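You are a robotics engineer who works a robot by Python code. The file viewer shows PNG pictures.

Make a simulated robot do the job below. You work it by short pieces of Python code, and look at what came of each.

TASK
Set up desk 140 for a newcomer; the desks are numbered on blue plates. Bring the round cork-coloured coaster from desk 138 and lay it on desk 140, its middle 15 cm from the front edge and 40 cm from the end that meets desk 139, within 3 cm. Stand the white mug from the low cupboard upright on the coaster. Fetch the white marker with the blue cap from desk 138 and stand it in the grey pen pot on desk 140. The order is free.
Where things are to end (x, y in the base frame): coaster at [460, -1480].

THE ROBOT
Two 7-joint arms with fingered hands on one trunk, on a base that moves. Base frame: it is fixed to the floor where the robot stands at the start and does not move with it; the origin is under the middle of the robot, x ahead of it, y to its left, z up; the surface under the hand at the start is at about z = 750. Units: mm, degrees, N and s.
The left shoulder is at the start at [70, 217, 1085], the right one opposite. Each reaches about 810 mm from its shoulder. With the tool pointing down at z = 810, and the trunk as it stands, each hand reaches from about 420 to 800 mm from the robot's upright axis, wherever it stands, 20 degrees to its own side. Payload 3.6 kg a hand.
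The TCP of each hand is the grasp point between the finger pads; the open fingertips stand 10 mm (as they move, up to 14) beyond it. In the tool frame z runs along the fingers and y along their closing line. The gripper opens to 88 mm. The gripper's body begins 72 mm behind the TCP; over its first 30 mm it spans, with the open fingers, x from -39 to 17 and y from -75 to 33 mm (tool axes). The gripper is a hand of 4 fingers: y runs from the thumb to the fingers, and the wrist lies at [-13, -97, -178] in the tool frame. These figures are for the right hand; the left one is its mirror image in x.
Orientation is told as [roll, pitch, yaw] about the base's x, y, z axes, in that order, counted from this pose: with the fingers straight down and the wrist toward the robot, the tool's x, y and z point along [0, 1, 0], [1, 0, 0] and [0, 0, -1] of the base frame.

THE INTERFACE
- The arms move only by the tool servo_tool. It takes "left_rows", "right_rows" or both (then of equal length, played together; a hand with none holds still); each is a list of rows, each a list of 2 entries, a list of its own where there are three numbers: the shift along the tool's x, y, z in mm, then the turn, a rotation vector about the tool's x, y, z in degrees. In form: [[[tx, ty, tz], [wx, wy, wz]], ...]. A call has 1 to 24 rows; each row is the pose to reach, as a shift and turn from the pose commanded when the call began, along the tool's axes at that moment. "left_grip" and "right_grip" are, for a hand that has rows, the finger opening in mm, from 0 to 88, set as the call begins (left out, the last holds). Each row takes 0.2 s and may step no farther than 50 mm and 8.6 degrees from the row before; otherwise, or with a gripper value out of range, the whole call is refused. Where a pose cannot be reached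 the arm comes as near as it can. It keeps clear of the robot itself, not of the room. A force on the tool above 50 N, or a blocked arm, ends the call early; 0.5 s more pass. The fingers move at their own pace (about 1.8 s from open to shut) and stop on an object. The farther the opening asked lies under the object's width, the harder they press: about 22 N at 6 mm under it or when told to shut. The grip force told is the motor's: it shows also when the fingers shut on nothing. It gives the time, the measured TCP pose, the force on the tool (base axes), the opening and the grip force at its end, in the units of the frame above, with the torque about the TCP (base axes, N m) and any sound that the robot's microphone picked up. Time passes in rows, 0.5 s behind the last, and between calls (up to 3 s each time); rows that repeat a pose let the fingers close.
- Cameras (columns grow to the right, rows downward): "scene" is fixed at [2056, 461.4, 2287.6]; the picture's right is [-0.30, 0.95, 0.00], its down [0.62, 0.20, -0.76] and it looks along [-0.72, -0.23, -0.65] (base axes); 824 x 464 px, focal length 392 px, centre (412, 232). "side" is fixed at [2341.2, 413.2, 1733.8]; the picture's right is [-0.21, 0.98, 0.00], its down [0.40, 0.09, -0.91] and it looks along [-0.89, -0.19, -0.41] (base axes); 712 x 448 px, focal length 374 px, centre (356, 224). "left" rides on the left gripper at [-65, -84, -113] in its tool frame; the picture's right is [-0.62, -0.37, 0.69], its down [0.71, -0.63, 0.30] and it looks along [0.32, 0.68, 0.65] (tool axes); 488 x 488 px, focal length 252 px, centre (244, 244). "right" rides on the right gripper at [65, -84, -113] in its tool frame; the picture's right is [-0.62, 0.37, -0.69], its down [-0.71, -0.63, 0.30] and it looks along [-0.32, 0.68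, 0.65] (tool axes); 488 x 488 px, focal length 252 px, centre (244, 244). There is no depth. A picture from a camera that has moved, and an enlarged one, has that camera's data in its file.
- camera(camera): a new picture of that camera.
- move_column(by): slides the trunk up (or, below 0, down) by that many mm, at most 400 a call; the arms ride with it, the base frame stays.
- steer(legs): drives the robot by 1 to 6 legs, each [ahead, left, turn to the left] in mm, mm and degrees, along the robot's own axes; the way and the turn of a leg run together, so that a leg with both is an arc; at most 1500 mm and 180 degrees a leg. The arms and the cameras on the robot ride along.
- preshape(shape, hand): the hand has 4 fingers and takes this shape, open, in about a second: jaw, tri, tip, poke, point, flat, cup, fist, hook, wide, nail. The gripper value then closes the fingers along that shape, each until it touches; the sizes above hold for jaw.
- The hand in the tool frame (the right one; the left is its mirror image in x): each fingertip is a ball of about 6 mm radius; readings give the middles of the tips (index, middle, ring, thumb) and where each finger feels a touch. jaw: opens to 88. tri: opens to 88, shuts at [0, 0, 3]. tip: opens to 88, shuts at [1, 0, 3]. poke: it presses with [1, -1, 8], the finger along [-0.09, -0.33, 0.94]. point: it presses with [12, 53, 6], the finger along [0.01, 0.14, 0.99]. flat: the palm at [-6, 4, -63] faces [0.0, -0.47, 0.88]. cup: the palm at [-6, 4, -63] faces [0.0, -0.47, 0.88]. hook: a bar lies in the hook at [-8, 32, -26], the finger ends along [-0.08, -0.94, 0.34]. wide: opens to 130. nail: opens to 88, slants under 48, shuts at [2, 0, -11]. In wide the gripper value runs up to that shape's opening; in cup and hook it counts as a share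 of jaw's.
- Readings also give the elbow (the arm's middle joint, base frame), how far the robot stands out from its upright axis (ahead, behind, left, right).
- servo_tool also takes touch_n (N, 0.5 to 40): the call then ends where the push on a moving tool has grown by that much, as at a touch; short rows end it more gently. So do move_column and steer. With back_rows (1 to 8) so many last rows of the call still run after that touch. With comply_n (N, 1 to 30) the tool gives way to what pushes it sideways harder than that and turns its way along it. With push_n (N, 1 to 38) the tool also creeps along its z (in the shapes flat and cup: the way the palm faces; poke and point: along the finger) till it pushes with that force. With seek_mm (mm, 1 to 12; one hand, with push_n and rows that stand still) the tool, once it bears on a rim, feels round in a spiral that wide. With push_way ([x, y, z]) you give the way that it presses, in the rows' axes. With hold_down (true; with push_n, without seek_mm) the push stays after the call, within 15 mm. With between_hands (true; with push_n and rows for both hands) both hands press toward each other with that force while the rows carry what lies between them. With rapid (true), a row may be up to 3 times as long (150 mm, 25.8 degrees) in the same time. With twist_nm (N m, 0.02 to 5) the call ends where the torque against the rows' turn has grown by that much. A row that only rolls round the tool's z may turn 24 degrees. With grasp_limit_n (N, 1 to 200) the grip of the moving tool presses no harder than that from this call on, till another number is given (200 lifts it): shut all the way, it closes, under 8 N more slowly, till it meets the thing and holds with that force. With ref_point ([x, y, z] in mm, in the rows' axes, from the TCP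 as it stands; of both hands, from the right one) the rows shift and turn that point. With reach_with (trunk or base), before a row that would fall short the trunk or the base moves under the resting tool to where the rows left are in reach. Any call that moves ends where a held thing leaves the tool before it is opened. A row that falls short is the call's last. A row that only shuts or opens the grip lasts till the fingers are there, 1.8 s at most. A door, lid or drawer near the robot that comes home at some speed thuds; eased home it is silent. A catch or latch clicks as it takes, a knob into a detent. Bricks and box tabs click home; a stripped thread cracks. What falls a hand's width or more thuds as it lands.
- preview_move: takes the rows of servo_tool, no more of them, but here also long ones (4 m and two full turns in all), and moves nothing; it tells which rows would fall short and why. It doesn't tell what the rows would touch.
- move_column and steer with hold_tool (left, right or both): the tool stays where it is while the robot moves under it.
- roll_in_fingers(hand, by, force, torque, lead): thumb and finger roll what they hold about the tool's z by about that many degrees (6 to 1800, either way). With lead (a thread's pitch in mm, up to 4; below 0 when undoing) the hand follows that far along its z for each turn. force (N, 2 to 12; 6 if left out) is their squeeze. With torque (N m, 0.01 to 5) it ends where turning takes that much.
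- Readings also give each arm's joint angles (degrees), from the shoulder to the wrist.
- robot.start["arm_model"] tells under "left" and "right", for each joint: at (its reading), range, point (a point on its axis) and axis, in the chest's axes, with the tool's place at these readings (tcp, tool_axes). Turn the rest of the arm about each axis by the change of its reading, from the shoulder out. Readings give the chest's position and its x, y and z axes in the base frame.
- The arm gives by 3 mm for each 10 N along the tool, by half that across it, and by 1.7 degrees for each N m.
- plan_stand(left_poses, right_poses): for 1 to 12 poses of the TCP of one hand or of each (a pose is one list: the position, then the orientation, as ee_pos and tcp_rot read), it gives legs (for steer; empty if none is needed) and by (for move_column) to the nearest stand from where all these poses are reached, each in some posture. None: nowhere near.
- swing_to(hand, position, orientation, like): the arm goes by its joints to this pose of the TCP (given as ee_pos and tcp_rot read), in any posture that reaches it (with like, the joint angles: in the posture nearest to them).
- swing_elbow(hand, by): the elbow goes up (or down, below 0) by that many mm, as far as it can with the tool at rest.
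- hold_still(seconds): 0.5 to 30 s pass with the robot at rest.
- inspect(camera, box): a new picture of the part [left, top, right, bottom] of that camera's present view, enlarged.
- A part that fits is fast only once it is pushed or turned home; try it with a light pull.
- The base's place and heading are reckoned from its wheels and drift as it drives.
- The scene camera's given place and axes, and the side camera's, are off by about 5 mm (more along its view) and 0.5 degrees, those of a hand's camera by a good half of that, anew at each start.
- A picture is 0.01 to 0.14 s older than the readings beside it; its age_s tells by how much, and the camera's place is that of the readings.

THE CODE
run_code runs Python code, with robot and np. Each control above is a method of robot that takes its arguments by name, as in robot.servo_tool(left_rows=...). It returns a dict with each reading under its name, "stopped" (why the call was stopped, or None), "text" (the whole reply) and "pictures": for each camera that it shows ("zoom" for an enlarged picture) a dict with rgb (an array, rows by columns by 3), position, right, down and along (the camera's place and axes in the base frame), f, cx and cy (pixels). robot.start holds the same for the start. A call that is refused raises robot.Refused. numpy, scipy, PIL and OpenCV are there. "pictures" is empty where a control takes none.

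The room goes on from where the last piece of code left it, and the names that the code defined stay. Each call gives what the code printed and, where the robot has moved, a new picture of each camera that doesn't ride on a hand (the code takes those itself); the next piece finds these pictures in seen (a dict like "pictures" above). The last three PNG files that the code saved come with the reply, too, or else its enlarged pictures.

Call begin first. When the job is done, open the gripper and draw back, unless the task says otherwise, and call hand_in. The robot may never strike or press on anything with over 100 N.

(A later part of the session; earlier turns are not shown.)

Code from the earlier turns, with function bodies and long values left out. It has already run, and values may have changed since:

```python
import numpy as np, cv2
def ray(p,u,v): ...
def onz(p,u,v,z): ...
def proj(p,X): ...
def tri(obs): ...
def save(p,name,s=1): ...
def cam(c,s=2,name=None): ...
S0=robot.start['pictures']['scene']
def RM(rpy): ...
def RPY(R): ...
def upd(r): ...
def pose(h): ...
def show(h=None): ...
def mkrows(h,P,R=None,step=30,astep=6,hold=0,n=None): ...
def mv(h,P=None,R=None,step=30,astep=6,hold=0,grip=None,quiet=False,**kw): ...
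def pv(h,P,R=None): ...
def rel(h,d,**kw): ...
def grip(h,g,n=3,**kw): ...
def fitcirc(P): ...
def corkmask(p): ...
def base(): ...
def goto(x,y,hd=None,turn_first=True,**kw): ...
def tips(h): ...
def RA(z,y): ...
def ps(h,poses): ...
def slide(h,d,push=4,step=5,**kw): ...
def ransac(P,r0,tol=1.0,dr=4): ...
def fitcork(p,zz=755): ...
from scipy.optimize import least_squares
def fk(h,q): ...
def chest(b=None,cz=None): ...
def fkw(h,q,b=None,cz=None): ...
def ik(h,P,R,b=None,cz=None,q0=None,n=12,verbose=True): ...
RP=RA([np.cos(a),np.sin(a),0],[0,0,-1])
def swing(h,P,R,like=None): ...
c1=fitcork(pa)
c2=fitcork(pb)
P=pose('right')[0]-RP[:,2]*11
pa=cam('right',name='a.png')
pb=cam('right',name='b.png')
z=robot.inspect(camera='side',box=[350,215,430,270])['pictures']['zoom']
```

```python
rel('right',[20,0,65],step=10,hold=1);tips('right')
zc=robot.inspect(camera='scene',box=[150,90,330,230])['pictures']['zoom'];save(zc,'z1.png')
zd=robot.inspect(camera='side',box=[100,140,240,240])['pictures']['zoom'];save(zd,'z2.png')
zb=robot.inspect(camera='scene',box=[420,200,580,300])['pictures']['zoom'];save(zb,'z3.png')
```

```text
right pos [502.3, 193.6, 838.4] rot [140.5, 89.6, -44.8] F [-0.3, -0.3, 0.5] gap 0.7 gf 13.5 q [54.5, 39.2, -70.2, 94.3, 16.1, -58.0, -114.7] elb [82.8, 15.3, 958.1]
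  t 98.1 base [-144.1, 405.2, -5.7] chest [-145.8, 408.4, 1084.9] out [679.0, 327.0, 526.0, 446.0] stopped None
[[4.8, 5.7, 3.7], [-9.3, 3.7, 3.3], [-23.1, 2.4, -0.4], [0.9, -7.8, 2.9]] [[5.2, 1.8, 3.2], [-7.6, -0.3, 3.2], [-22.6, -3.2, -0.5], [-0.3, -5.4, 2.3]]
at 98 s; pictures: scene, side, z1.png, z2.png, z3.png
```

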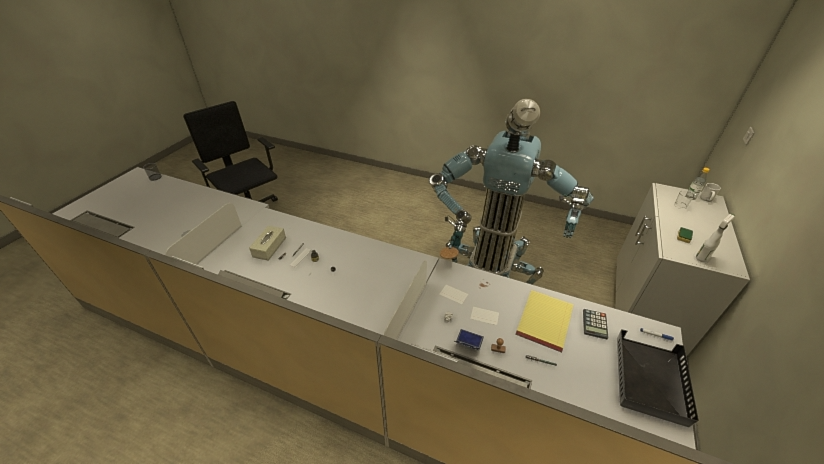

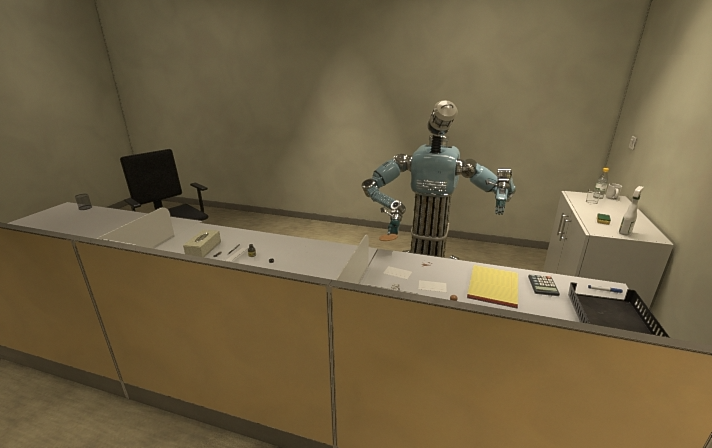

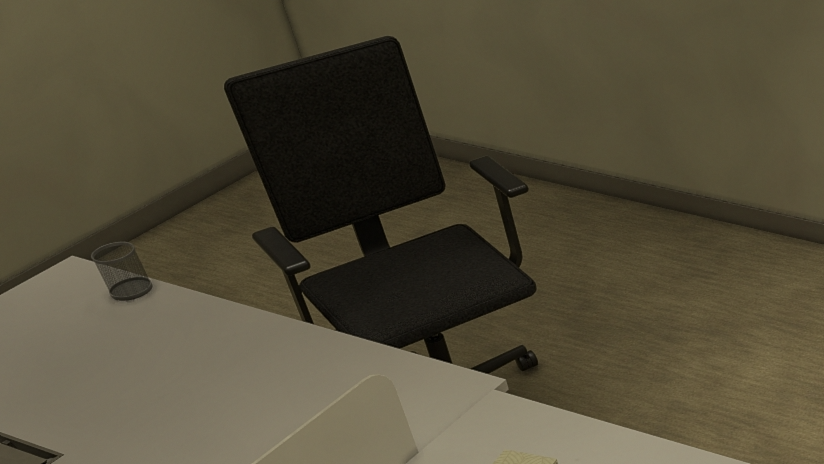

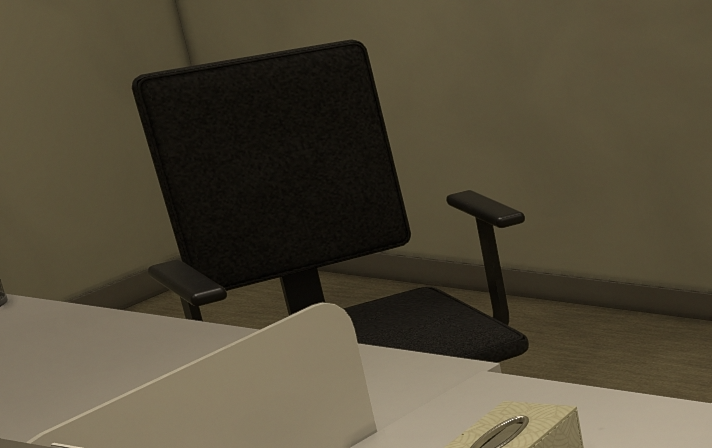

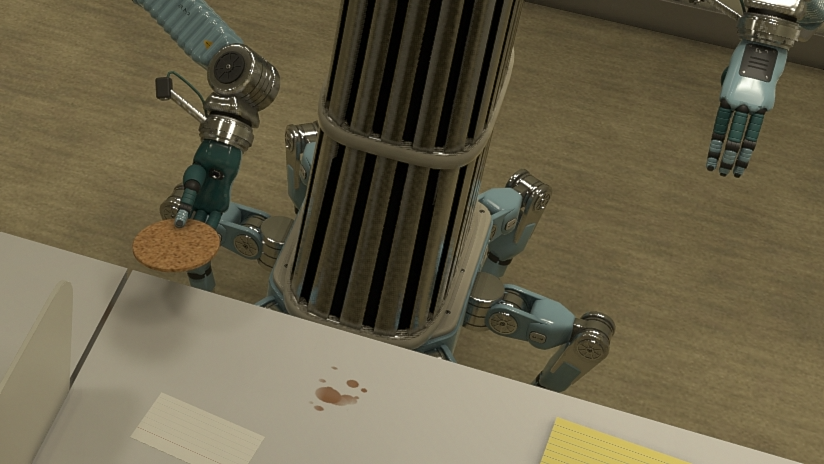

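```python
print('tissue',onz(S0,283,236,750),onz(S0,275,233,750),'ink',onz(S0,315,260,750),onz(S0,333,270,750))
for n,a,b in [('seat fr',(536,288),(527,343)),('seat br',(463,225),(428,288)),('armR front',(518,190),(510,218)),('armL front',(297,267),(210,294)),('back tl',(228,82),(136,78)),('back tr',(396,39),(362,42))]:
    print(n,*tri([(zc,*a),(zd,*b)]))
r=upd(robot.steer(legs=[[0,-700,0]]));show();tips('right')
pa=cam('right',name='a.png')
```

```text
tissue [ 613. -804.  750.] [ 603.5 -864.7  750. ] ink [ 737.  -524.5  750. ] [ 776.3 -394.6  750. ]
seat fr [ -388.2 -1546.9   407.3] [array([4.9, 0.9]), array([-6.4, -1.4])]
seat br [ -612.9 -1925.7   407.8] [array([4.8, 0.9]), array([-6.3, -1.4])]
armR front [ -497.5 -1613.    629.3] [array([5., 1.]), array([-6.5, -1.5])]
armL front [   -0.7 -1893.5   634.7] [array([7. , 1.1]), array([-9.4, -2. ])]
back tl [ -277.6 -2201.3   939.4] [array([6. , 1.2]), array([-7.7, -2. ])]
back tr [ -624.2 -1973.9   939.9] [array([5.7, 1.4]), array([-7.2, -2. ])]
left pos [227.2, 52.4, 956.7] rot [0.0, -0.1, -6.4] F [-0.1, 0.0, 0.2] gap 87.7 gf 0.0 q [-14.9, 55.1, 42.5, 129.0, 64.9, -92.1, 12.4] elb [-118.6, 147.4, 944.0]
right pos [423.4, -522.8, 837.3] rot [135.4, 89.6, -50.5] F [-0.2, -1.1, -0.4] gap 0.7 gf 13.9 q [54.4, 39.3, -70.2, 94.4, 16.1, -57.9, -114.7] elb [-3.2, -698.5, 957.4]
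  t 107.5 base [-222.2, -300.9, -6.3] chest [-222.3, -300.9, 1085.4] out [679.0, 332.0, 526.0, 446.0] stopped None
[[4.4, 6.2, 4.6], [-9.3, 3.7, 3.3], [-22.8, 0.4, 0.2], [-0.6, -7.9, 2.1]] [[5.4, 3.0, 3.0], [-8.0, 0.3, 3.2], [-21.9, -3.7, 0.5], [0.2, -4.9, 1.4]]
at 108 s; pictures: scene, side, a.png
```

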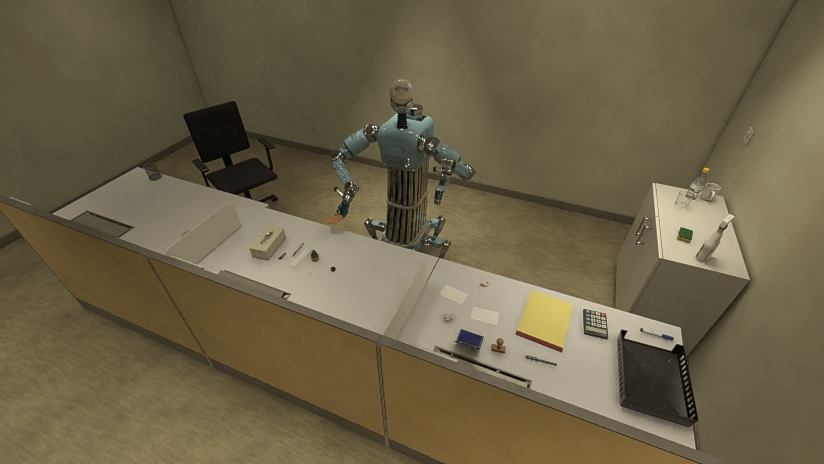

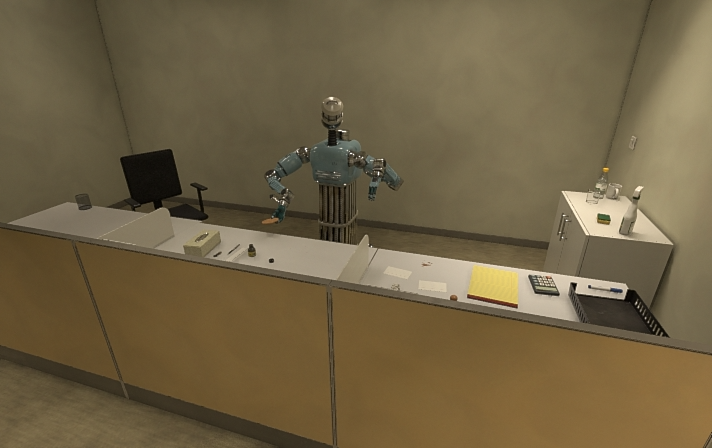

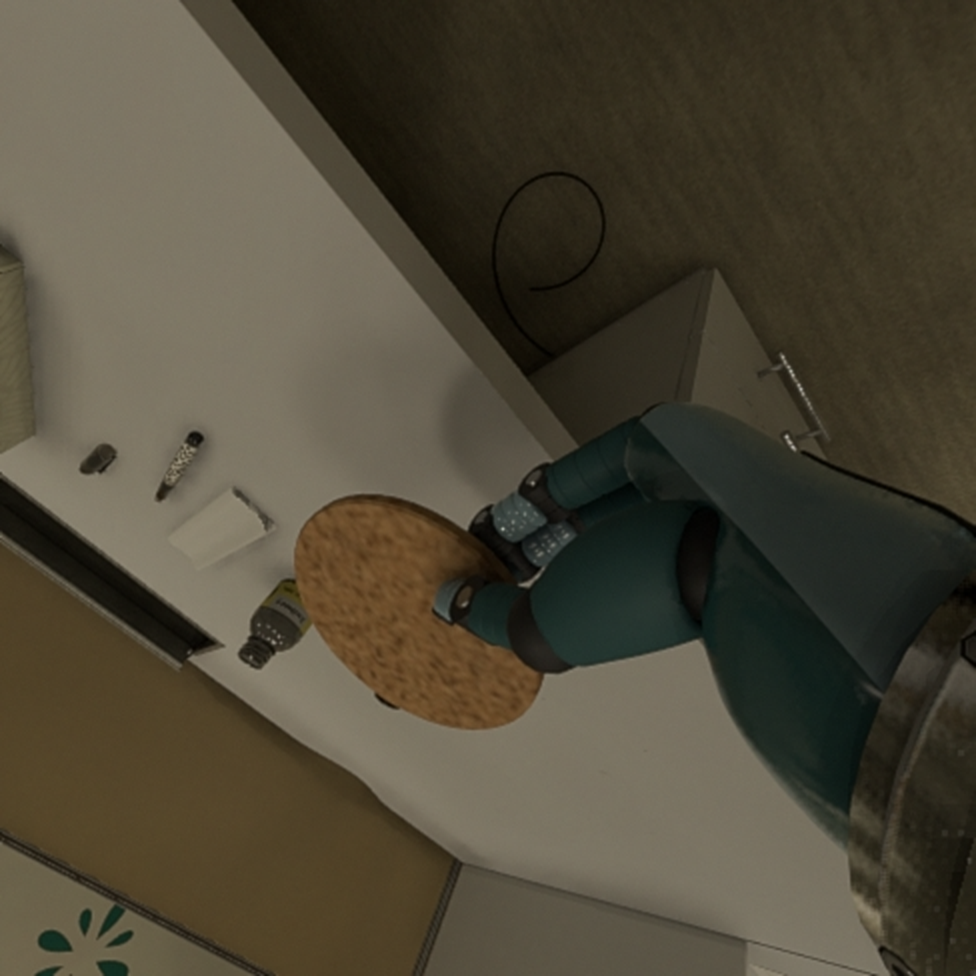

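```python
r=upd(robot.steer(legs=[[0,-650,0]]));show();tips('right')
pa=cam('right',name='a.png')
zc=robot.inspect(camera='scene',box=[190,110,390,250])['pictures']['zoom'];save(zc,'z1.png')
ik('right',np.array([290,-1465,752]),RP)
```

```text
left pos [158.3, -581.9, 958.8] rot [0.1, 0.0, -6.7] F [-0.1, -0.1, -0.3] gap 87.7 gf 0.2 q [-14.8, 55.1, 42.4, 128.9, 64.9, -92.1, 12.4] elb [-188.2, -481.4, 943.7]
right pos [351.4, -1156.6, 837.5] rot [148.2, 89.6, -37.9] F [-0.4, -0.3, 0.1] gap 1.0 gf 13.6 q [54.4, 39.3, -70.2, 94.4, 16.1, -57.9, -114.7] elb [-72.4, -1329.2, 957.0]
  t 116.1 base [-292.8, -932.4, -6.6] chest [-294.0, -930.9, 1085.4] out [679.0, 338.0, 525.0, 447.0] stopped None
[[4.4, 6.2, 4.6], [-9.2, 4.6, 4.0], [-22.8, 0.4, 0.2], [-0.6, -7.9, 2.1]] [[4.7, 2.6, 2.8], [-8.7, 0.2, 2.5], [-23.1, -2.2, -0.7], [-0.8, -4.5, 1.7]]
   q [  32.   63.  -50.   73. -119.   17.   12.] margin 45 elbow [ -184. -1400.   970.]
   q [  72.   66. -108.   73.   24.   -5. -107.] margin 39 elbow [ -151. -1410.  1034.]
   q [  13.   42.   -6.   73. -127.   35.  -14.] margin 37 elbow [ -194. -1345.   889.]
   q [ 22.   8.  34.  73.  30. -55. 134.] margin 31 elbow [ -131. -1225.   843.]
at 116 s; pictures: scene, side, a.png, z1.png
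```

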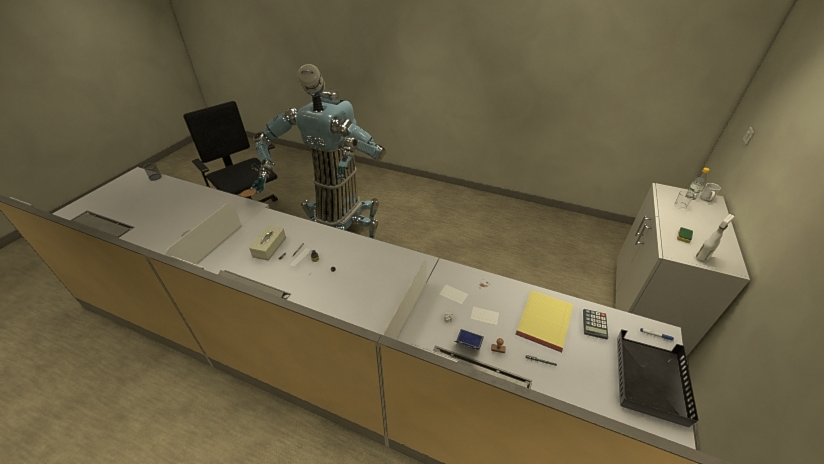

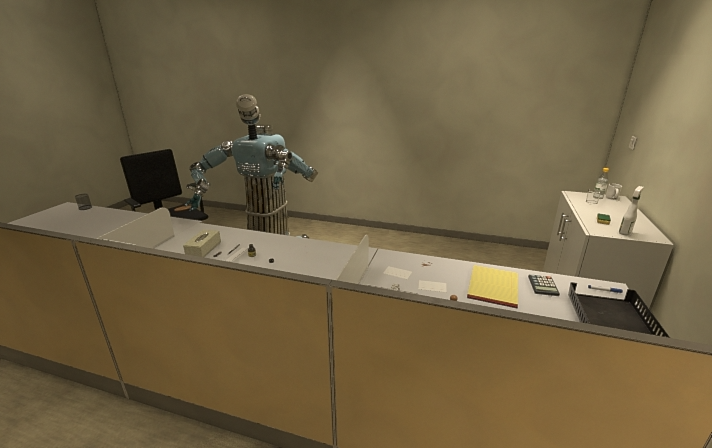

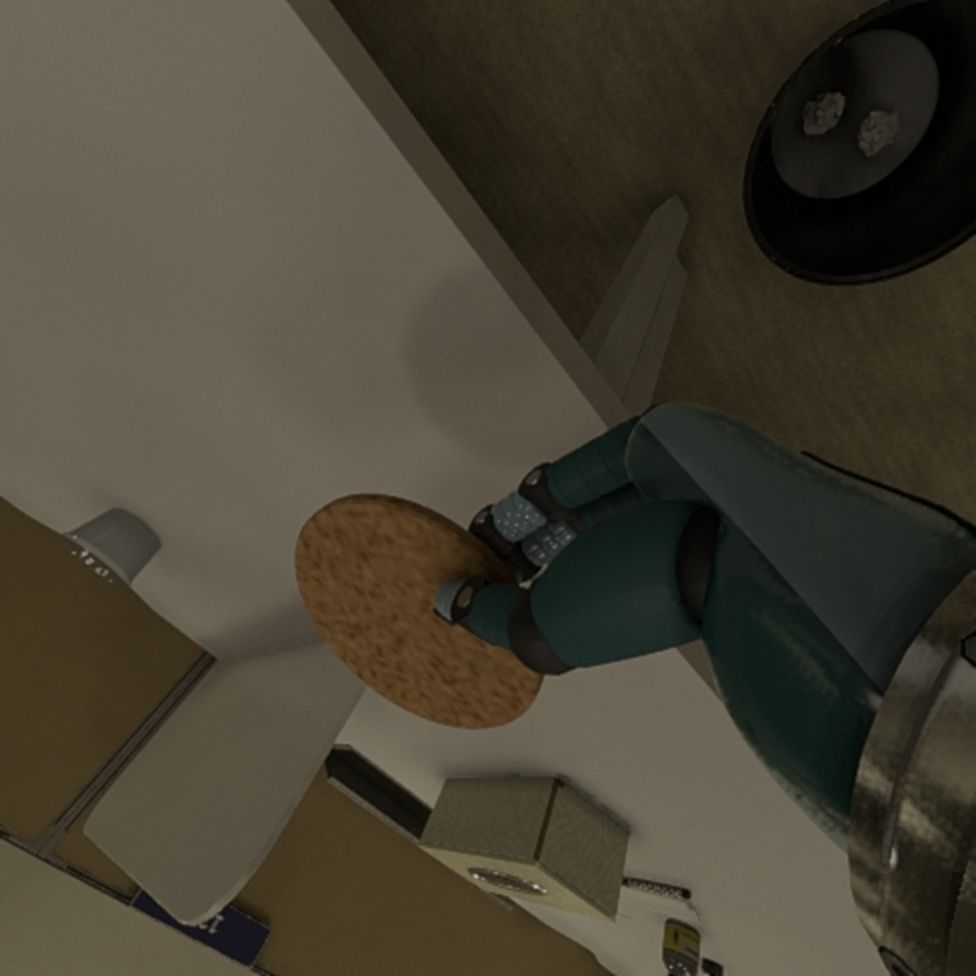

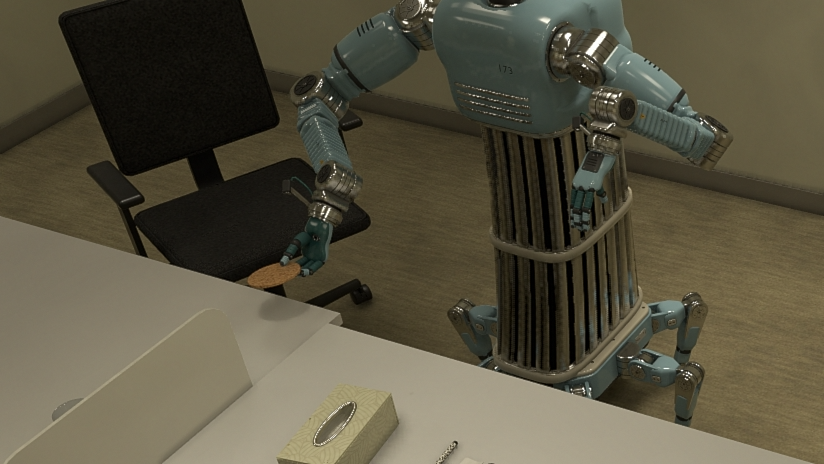

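```python
print('bin bottom',fitcirc([onz(pa,u/2,v/2,5) for u,v in [(775,150),(830,197),(900,170),(938,85),(885,30),(800,75)]]))
for zz in [250,300,350]:print('bin rim',zz,fitcirc([onz(pa,u/2,v/2,zz) for u,v in [(745,190),(780,262),(850,284),(930,265),(775,95),(850,20)]]))
print('edge',[onz(pa,u/2,v/2,750) for u,v in [(287,0),(450,225),(610,440),(715,690)]])
print('pot',[onz(pa,u/2,v/2,750) for u,v in [(118,509),(160,545)]])
print('leg',onz(pa,675/2,197/2,0),'divider',onz(pa,215/2,658/2,750))
print('scene coaster',onz(zc,275,275,842),pose('right')[0]+pose('right')[1][:,2]*33)
print('scene 140 corner',onz(zc,341,314,750),onz(zc,0,217,750),onz(zc,331,323,750))
mv('right',[330,-1330,850],RP,step=15,hold=1);tips('right')
pb=cam('right',name='b.png')
mv('right',[305,-1440,850],RP,step=15,hold=1);tips('right')
pc=cam('right',name='c.png')
```

```text
bin bottom (array([  211.6, -1044.3]), np.float64(87.60968953372787), np.float64(2.366742617366396))
bin rim 250 (array([  207.4, -1041. ]), np.float64(120.9399462145968), np.float64(0.9383057634507675))
bin rim 300 (array([  209.3, -1053.5]), np.float64(111.92534080205553), np.float64(0.8683664549049323))
bin rim 350 (array([  211.2, -1066. ]), np.float64(102.91073538952912), np.float64(0.7984271463590562))
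edge [array([  318.2, -1310.8,   750. ]), array([  326.5, -1235.7,   750. ]), array([  335.9, -1136. ,   750. ]), array([ 392.8, -969.7,  750. ])]
pot [array([  756. , -1311.5,   750. ]), array([  764. , -1265.7,   750. ])]
leg [  420.2 -1120.9     0. ] divider [  976.4 -1140.2   750. ]
scene coaster [  398.4 -1165.    842. ] [  384.2 -1160.1   837.7]
scene 140 corner [  368.5 -1062.8   750. ] [  286.1 -1975.1   750. ] [  400.1 -1064.7   750. ]
right pos [330.6, -1329.5, 850.5] rot [-115.8, 89.8, 59.1] F [0.9, -0.3, 0.1] gap 1.0 gf 14.5 q [54.1, 63.0, -68.1, 94.6, 35.2, -37.7, -129.7] elb [-148.7, -1402.1, 1006.8]
  t 118.9 base [-292.8, -932.3, -6.6] chest [-293.0, -931.6, 1085.4] out [677.0, 338.0, 526.0, 522.0] stopped None
[[4.4, 6.2, 4.6], [-9.2, 4.6, 4.0], [-22.8, 0.4, 0.2], [-0.6, -7.9, 2.1]] [[5.3, 2.7, 3.1], [-7.9, 0.2, 2.6], [-22.5, -1.5, 0.4], [-0.5, -3.7, 1.4]]
right pos [304.8, -1438.4, 849.4] rot [59.6, 89.7, -125.4] F [1.0, 0.1, -0.3] gap 1.1 gf 14.1 q [55.4, 72.7, -70.8, 86.9, 57.0, -25.3, -151.0] elb [-183.0, -1422.2, 1033.4]
  t 120.9 base [-292.8, -932.3, -6.6] chest [-293.1, -931.9, 1085.4] out [664.0, 338.0, 525.0, 536.0] stopped None
[[4.4, 6.2, 4.6], [-9.2, 4.6, 4.0], [-22.8, 0.4, 0.2], [-0.6, -7.9, 2.1]] [[5.3, 2.9, 3.1], [-8.4, 0.5, 4.1], [-21.7, -2.4, -0.4], [-0.8, -4.2, 2.3]]
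at 121 s; pictures: scene, side, b.png, c.png
```

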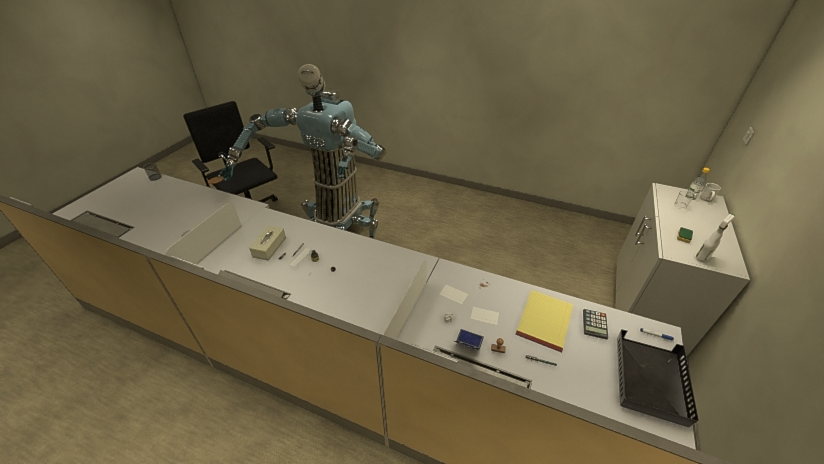

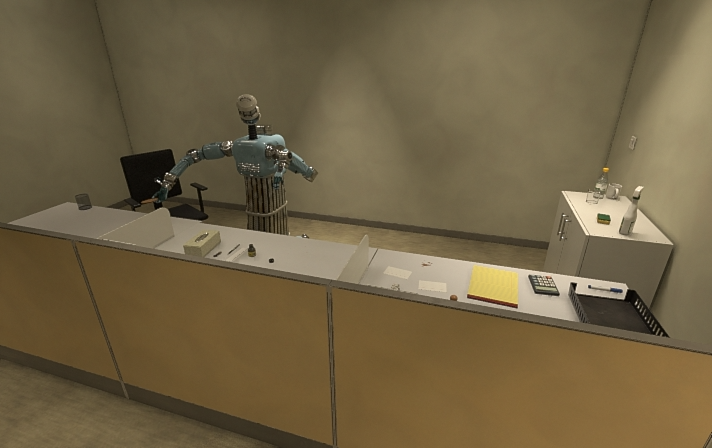

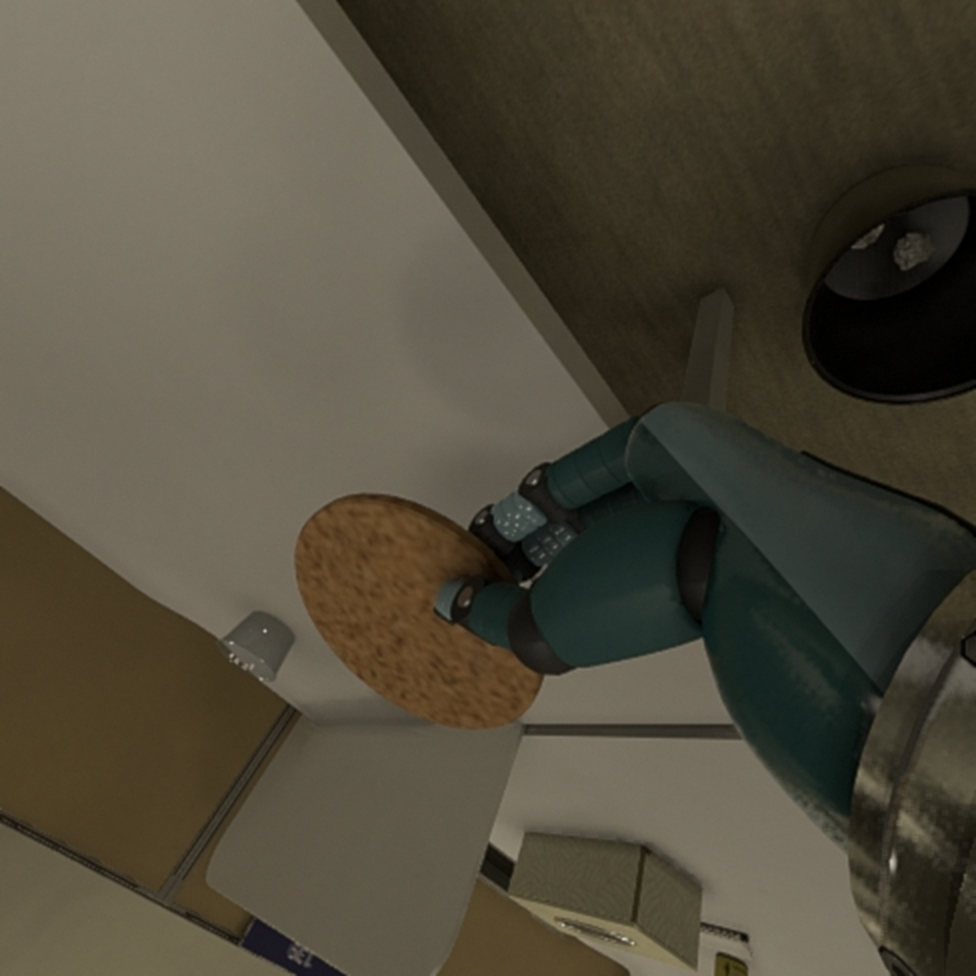

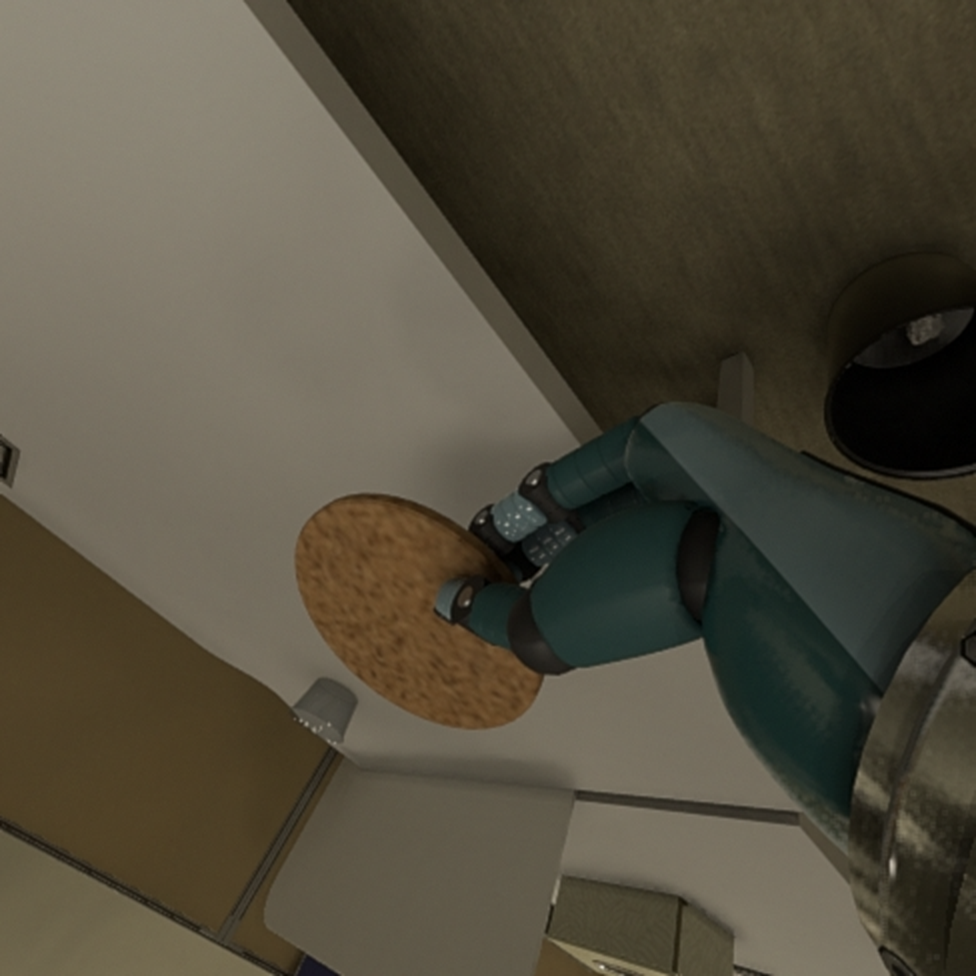

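```python
Eb=np.array([onz(pb,u/2,v/2,750) for u,v in [(297,0),(450,214),(605,428)]]+[onz(pc,u/2,v/2,750) for u,v in [(244,0),(410,222),(581,443)]]);print(Eb)
k140=np.polyfit(Eb[:,1],Eb[:,0],1);print(k140,np.degrees(np.arctan(k140[0])))
print('seam 140 side',[onz(pc,u/2,v/2,750) for u,v in [(577,791),(800,812)]],[onz(pb,u/2,v/2,750) for u,v in [(524,724),(733,724)]])
print('seam 139 side',[onz(pc,u/2,v/2,750) for u,v in [(577,800),(798,824)]],[onz(pb,u/2,v/2,750) for u,v in [(524,736),(740,738)]])
print('pot',tri([(pa,118/2,509/2),(pb,262/2,611/2),(pc,325/2,679/2)]))
def corkpose(p,h='right'):
    m=corkmask(p);m=cv2.morphologyEx(m,cv2.MORPH_CLOSE,np.ones((5,5),np.uint8))
    cs,_=cv2.findContours(m,cv2.RETR_EXTERNAL,cv2.CHAIN_APPROX_NONE);c=max(cs,key=cv2.contourArea)[:,0]
    p0,Rc=pose(h);o=Rc.T@(p['position']-p0);D=np.array([Rc.T@ray(p,u,v)[1] for u,v in c])
    def f(x):
        n=np.array([x[2],1,x[3]]);n/=np.linalg.norm(n);A=np.array([0,-4.,2.5])
        X=o+D*(((A-o)@n)/(D@n))[:,None];C=np.array([x[0],0,x[1]]);C[1]=A[1]-(n[0]*(C[0]-A[0])+n[2]*(C[2]-A[2]))/n[1]
        return np.linalg.norm(X-C,axis=1)-x[4]
    s=least_squares(f,[-4,33,-0.15,0,49],loss='cauchy',f_scale=0.5);return s.x
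print(corkpose(pc).round(3).tolist())
z=robot.inspect(camera='right',box=[125,320,205,400])['pictures']['zoom'];save(z,'z1.png',1.5)
z=robot.inspect(camera='side',box=[130,170,200,225])['pictures']['zoom'];save(z,'z2.png')
```

```text
[[  301.1 -1487.5   750. ]
 [  308.5 -1413.1   750. ]
 [  318.1 -1310.2   750. ]
 [  289.7 -1615.5   750. ]
 [  297.4 -1534.1   750. ]
 [  305.7 -1420.8   750. ]]
[  0.1 437.3] 5.227037587029227
seam 140 side [array([  571.7, -1105.7,   750. ]), array([  373. , -1092.2,   750. ])] [array([  571.3, -1102.3,   750. ]), array([  388.8, -1086.8,   750. ])]
seam 139 side [array([  586.9, -1087.6,   750. ]), array([  383.3, -1073.9,   750. ])] [array([  589.2, -1084. ,   750. ]), array([  393.3, -1070.5,   750. ])]
pot (array([  784.4, -1316.9,   739.3]), [array([ 0.7, -0.4]), array([-1.5,  0.9]), array([ 0.8, -0.5])])
[-3.116, 29.706, -0.202, 0.079, 46.901]
at 121 s; pictures: z1.png, z2.png
```

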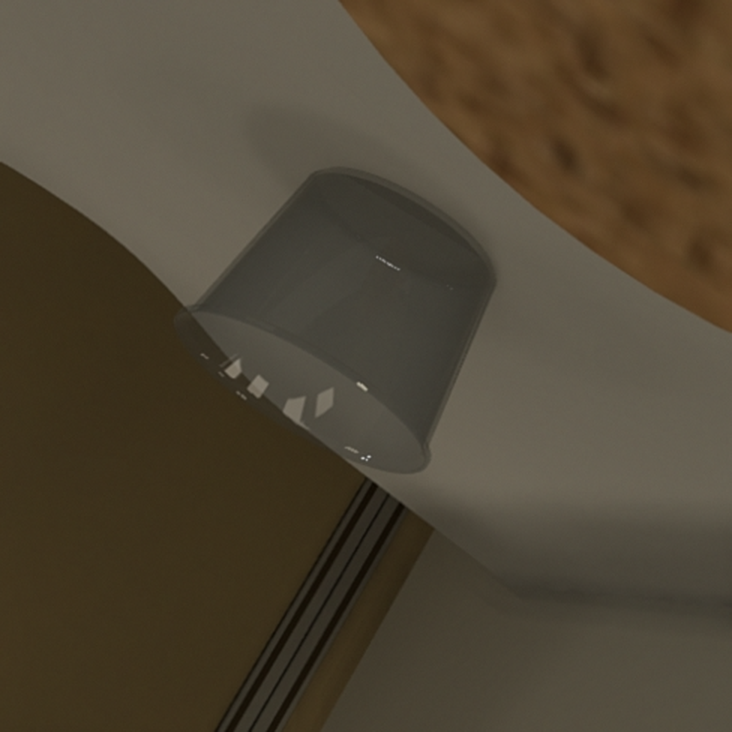

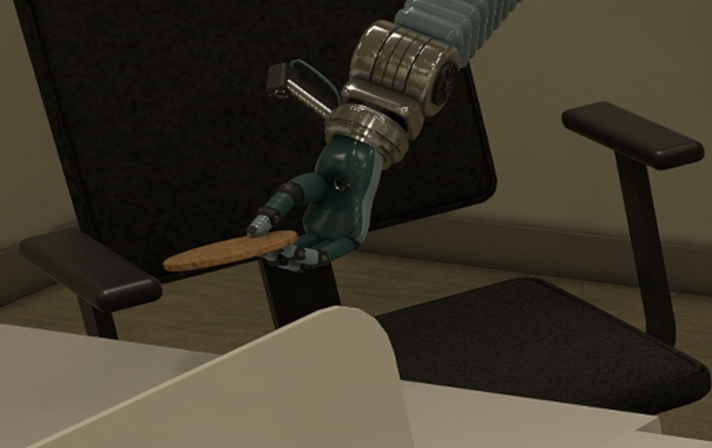

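```python
n=np.array([-0.19,1,0.06]);n/=np.linalg.norm(n)
# frame of the coaster in tool axes
Ct=RA(np.array([0,0,1.])-n*n[2],n)
RL=RP@Ct.T
print(RL.round(3).tolist(),RL@n)
mv('right',[282,-1484,790],RL,step=12,astep=3,hold=1);tips('right')
pa=cam('right',name='a.png')
r=mv('right',[282,-1484,765],RL,step=6,hold=1);tips('right')
r=mv('right',[282,-1484,745],RL,step=2,touch_n=1.5);tips('right')
pb=cam('right',name='b.png');print(corkpose(pb).round(3).tolist())
z=robot.inspect(camera='side',box=[130,180,200,235])['pictures']['zoom'];save(z,'z2.png')
```

```text
[[-0.078, -0.074, 0.994], [-0.979, -0.181, -0.09], [0.186, -0.981, -0.059]] [-0. -0. -1.]
right pos [283.5, -1486.2, 791.6] rot [72.4, 78.7, -112.9] F [0.1, -0.1, -0.5] gap 1.1 gf 14.2 q [51.0, 71.6, -73.3, 79.8, 48.0, -21.8, -152.1] elb [-185.1, -1418.2, 1022.4]
  t 123.0 base [-292.8, -932.3, -6.6] chest [-293.2, -931.6, 1085.4] out [647.0, 338.0, 526.0, 553.0] stopped None
[[4.4, 6.2, 4.6], [-9.2, 4.6, 4.0], [-22.8, 0.4, 0.2], [-0.6, -7.9, 2.1]] [[5.3, 3.3, 3.0], [-8.0, -0.8, 3.5], [-22.9, -1.8, 0.5], [-0.2, -4.0, 1.8]]
right pos [281.2, -1483.7, 763.1] rot [72.2, 78.7, -112.6] F [0.6, 0.5, 0.3] gap 0.0 gf 14.0 q [48.3, 69.2, -73.5, 76.8, 44.3, -18.7, -149.5] elb [-179.4, -1415.9, 1010.0]
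  t 124.7 base [-292.8, -932.3, -6.6] chest [-293.0, -931.8, 1085.4] out [645.0, 338.0, 525.0, 551.0] stopped None
[[5.7, 5.1, 3.9], [-10.4, 3.9, 4.1], [-22.7, 2.5, -0.1], [-0.6, -7.9, 2.1]] [[7.4, 3.0, 3.0], [-8.5, 0.1, 2.7], [-23.4, -0.6, -2.3], [-0.2, -3.5, 2.0]]
right pos [278.8, -1483.3, 746.2] rot [72.3, 78.6, -112.6] F [0.2, 0.0, -0.3] gap 1.7 gf 14.0 q [46.7, 67.2, -73.4, 73.9, 42.2, -16.9, -148.1] elb [-175.3, -1410.2, 1001.9]
  t 127.2 base [-292.8, -932.3, -6.6] chest [-293.1, -931.9, 1085.4] out [644.0, 338.0, 525.0, 552.0] stopped None
[[4.4, 5.9, 3.3], [-10.7, 5.1, 4.0], [-22.7, 2.5, -0.1], [-0.6, -7.9, 2.1]] [[4.4, 3.5, 3.7], [-9.6, 0.6, 3.3], [-21.7, -1.6, 0.2], [-1.3, -4.1, 1.6]]
[-2.067, 27.256, -0.198, 0.095, 45.816]
at 127 s; pictures: scene, side, a.png, b.png, z2.png
```

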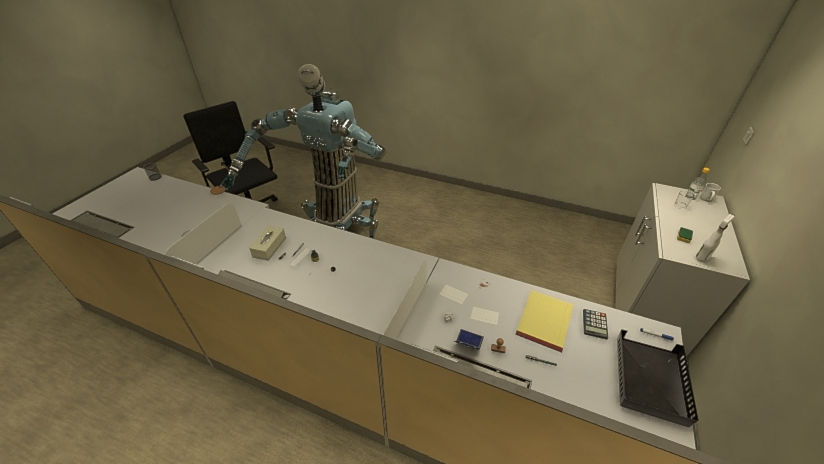

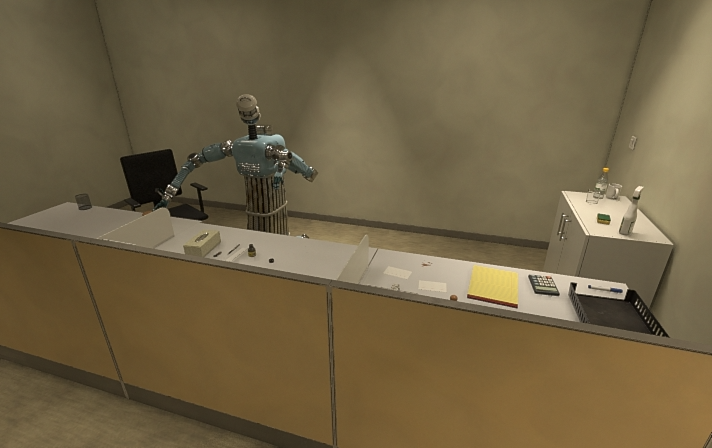

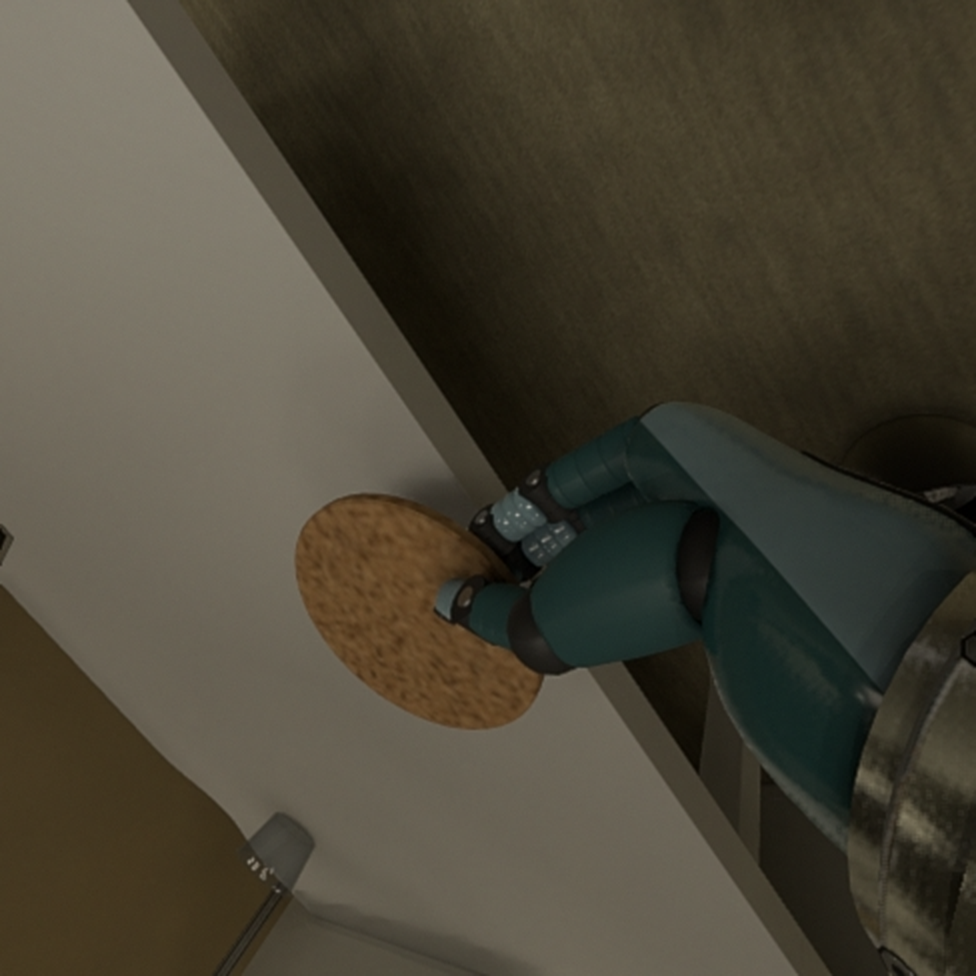

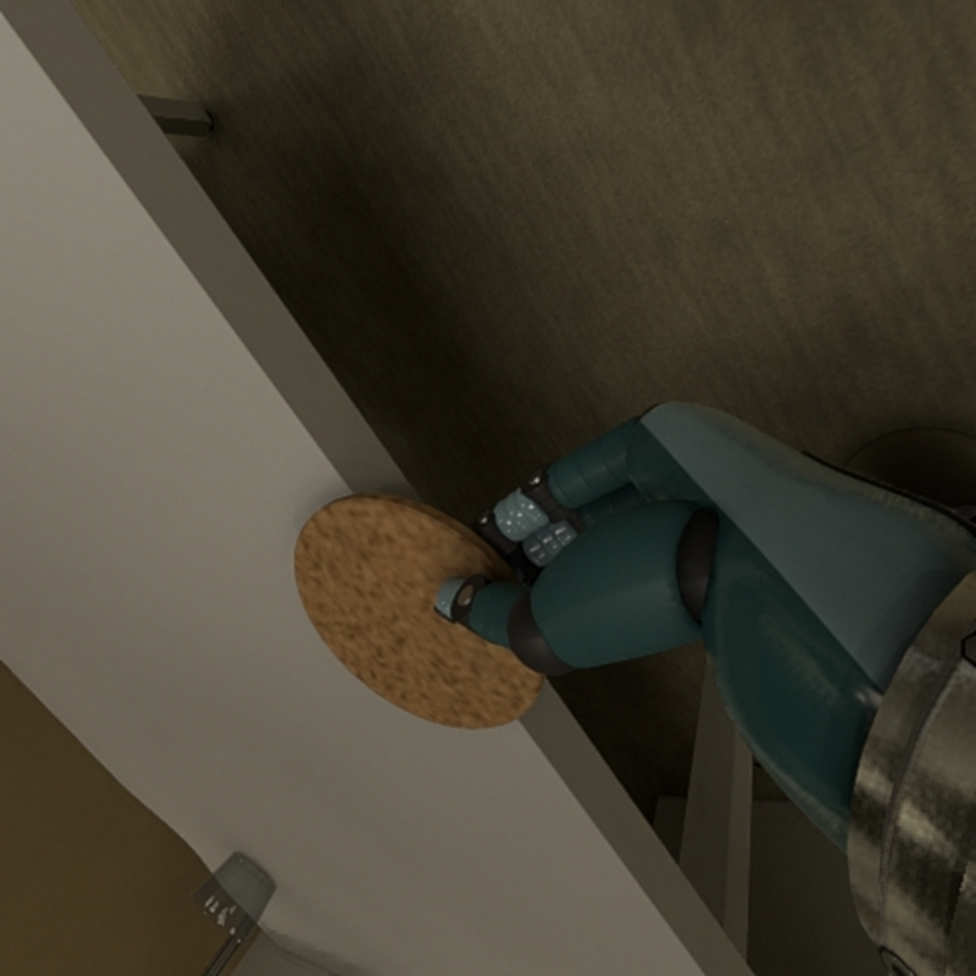

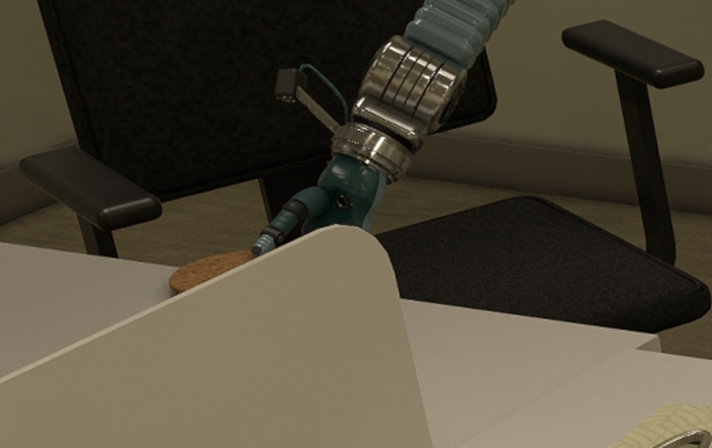

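```python
obs=[(pc,244,0),(pc,410,222),(pc,581,443),(pa,127,0),(pa,452,473),(pa,592,675),(pa,802,975),(pb,0,12),(pb,350,490),(pb,525,729),(pb,703,975)]
for zz in [750,745,740,735,730,725]:
    E=np.array([onz(p,u/2,v/2,zz) for p,u,v in obs]);kk=np.polyfit(E[:,1],E[:,0],1)
    print(zz,'x@-1484',round(np.polyval(kk,-1484),1),'ang',round(np.degrees(np.arctan(kk[0])),2),'res',(E[:,0]-np.polyval(kk,E[:,1])).round(1))
```

```text
750 x@-1484 296.5 ang 4.51 res [ 3.6  4.9  4.2  1.4  2.4  2.4  1.4 -5.6 -5.4 -5.2 -4. ]
745 x@-1484 301.2 ang 4.56 res [ 2.1  3.3  2.6  1.2  2.1  2.   0.8 -4.  -3.8 -3.7 -2.5]
740 x@-1484 305.9 ang 4.6 res [ 0.6  1.8  0.9  1.   1.7  1.6  0.2 -2.3 -2.2 -2.2 -1.1]
735 x@-1484 310.6 ang 4.64 res [-0.9  0.2 -0.8  0.8  1.4  1.2 -0.4 -0.5 -0.6 -0.7  0.4]
730 x@-1484 315.3 ang 4.68 res [-2.4 -1.3 -2.4  0.6  1.1  0.8 -1.1  1.2  1.   0.8  1.8]
725 x@-1484 320.0 ang 4.73 res [-3.9 -2.9 -4.1  0.4  0.8  0.4 -1.7  2.9  2.6  2.3  3.3]
at 127 s; pictures: none, as the robot has not moved
```

```python
mv('right',[289,-1484,746],RL,step=4,hold=1)
r=mv('right',[289,-1484,724],RL,step=1.5,touch_n=1.5);tips('right')
pa=cam('right',name='a.png');print(corkpose(pa).round(3).tolist())
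```

```text
right pos [290.5, -1483.6, 747.0] rot [72.4, 78.7, -112.4] F [0.1, 0.5, -0.3] gap 1.8 gf 14.4 q [49.0, 65.1, -74.8, 71.1, 45.4, -16.9, -151.3] elb [-163.1, -1406.1, 1000.6]
  t 128.1 base [-292.8, -932.3, -6.6] chest [-293.0, -931.8, 1085.4] out [656.0, 338.0, 526.0, 550.0] stopped None
right pos [291.1, -1484.1, 742.4] rot [72.5, 78.7, -112.3] F [0.1, -0.2, 0.3] gap 1.8 gf 14.1 q [48.6, 64.7, -74.8, 70.4, 44.9, -16.3, -150.9] elb [-165.0, -1405.3, 997.8]
  t 129.6 base [-292.8, -932.3, -6.6] chest [-293.2, -931.7, 1085.4] out [655.0, 338.0, 526.0, 551.0] stopped stopped in row 5 (right hand): the force on the tool changed by as much as was asked; the commanded pose now lies on the row's line, as far along as the tool got
[[4.4, 5.9, 3.3], [-8.5, 4.2, 2.7], [-21.5, 1.7, 0.0], [-0.6, -7.9, 2.1]] [[4.7, 2.8, 3.1], [-8.1, 0.1, 3.4], [-22.1, -1.9, 0.0], [-0.4, -3.7, 1.8]]
[-4.303, 26.848, -0.197, 0.161, 46.115]
at 130 s; pictures: scene, side, a.png
```

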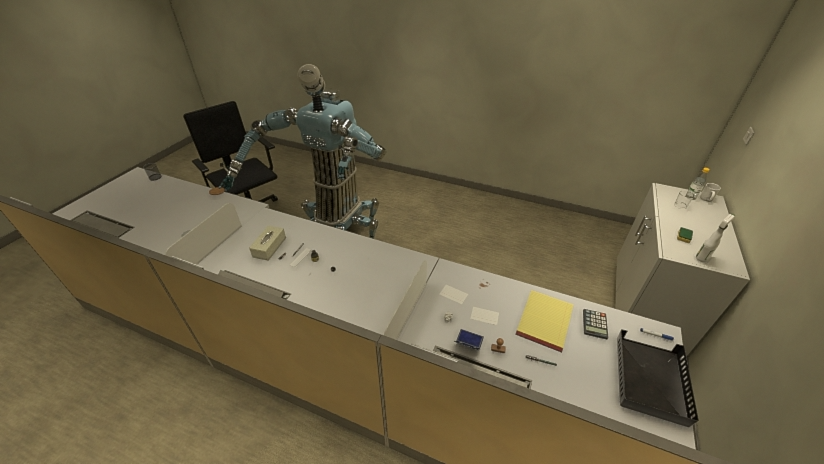

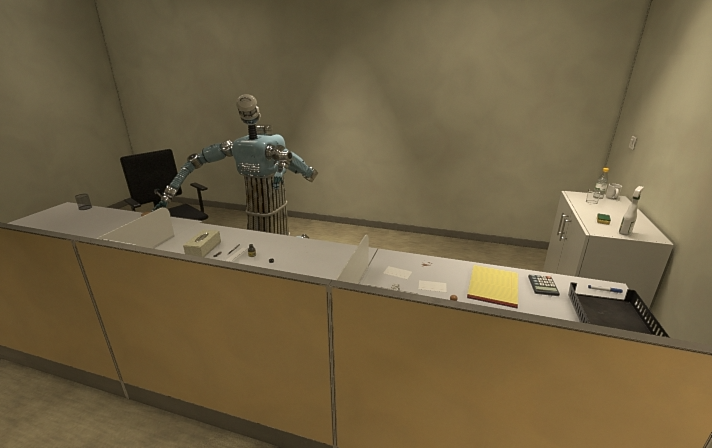

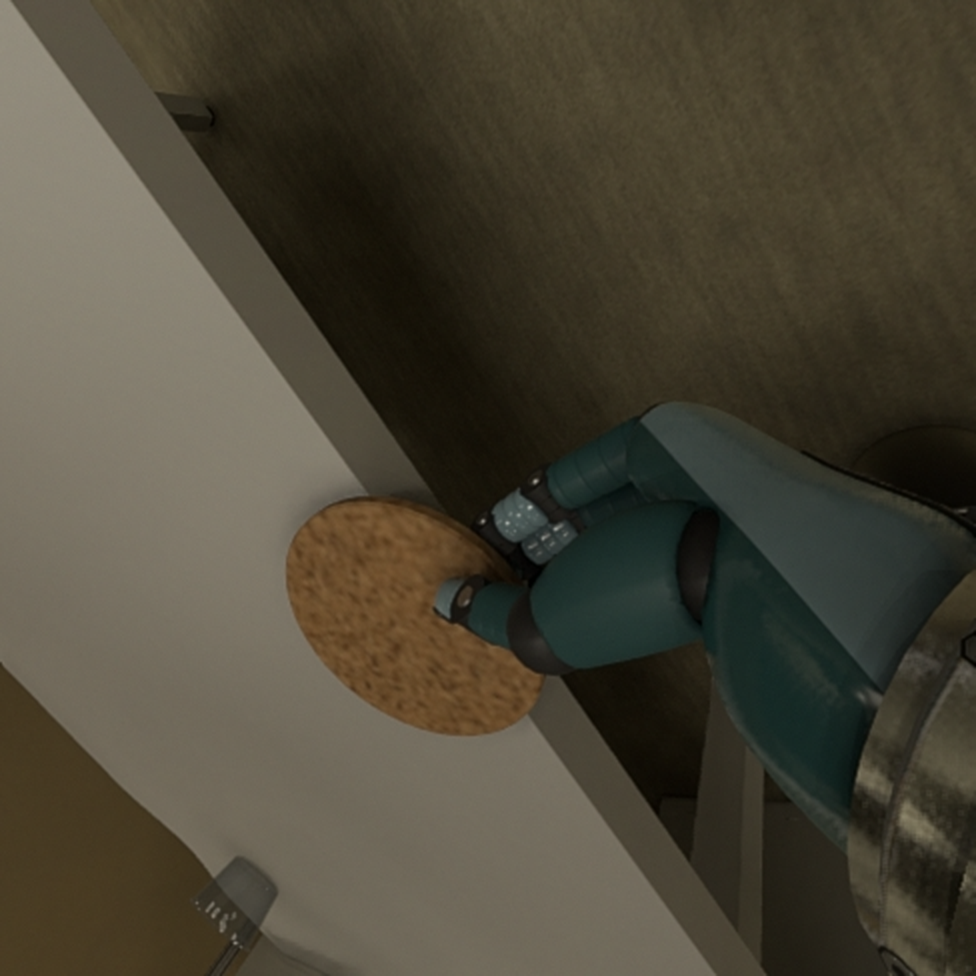

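```python
mv('right',[291,-1484,745.5],RL,step=2,hold=1)
d=RP[:,2]
r=mv('right',np.array([291,-1484,745.5])+d*20,RL,step=1.5,touch_n=2.5);tips('right')
pa=cam('right',name='a.png');print(corkpose(pa).round(3).tolist())
```

```text
right pos [288.9, -1484.7, 745.4] rot [72.3, 78.7, -112.3] F [-0.2, -0.1, 0.0] gap 1.8 gf 13.9 q [48.9, 65.2, -75.0, 71.0, 45.4, -16.5, -151.3] elb [-165.3, -1409.3, 1000.0]
  t 130.4 base [-292.8, -932.3, -6.6] chest [-293.1, -931.8, 1085.4] out [654.0, 338.0, 526.0, 552.0] stopped None
right pos [298.3, -1484.8, 746.1] rot [73.6, 79.0, -111.4] F [-0.4, -0.2, -0.3] gap 1.8 gf 13.7 q [49.9, 63.4, -75.5, 68.6, 46.6, -16.3, -152.4] elb [-159.2, -1401.4, 995.3]
  t 132.5 base [-292.8, -932.3, -6.6] chest [-293.2, -931.8, 1085.4] out [662.0, 338.0, 525.0, 551.0] stopped stopped in row 8 (right hand): the force on the tool changed by as much as was asked; the commanded pose now lies on the row's line, as far along as the tool got
[[4.4, 5.9, 3.3], [-8.5, 4.2, 2.7], [-21.5, 1.7, 0.0], [-0.6, -7.9, 2.1]] [[5.2, 2.6, 3.2], [-7.9, -0.1, 3.1], [-23.4, -1.3, 0.8], [-0.2, -4.4, 1.9]]
[-2.868, 25.81, -0.185, 0.114, 45.774]
at 132 s; pictures: scene, side, a.png
```

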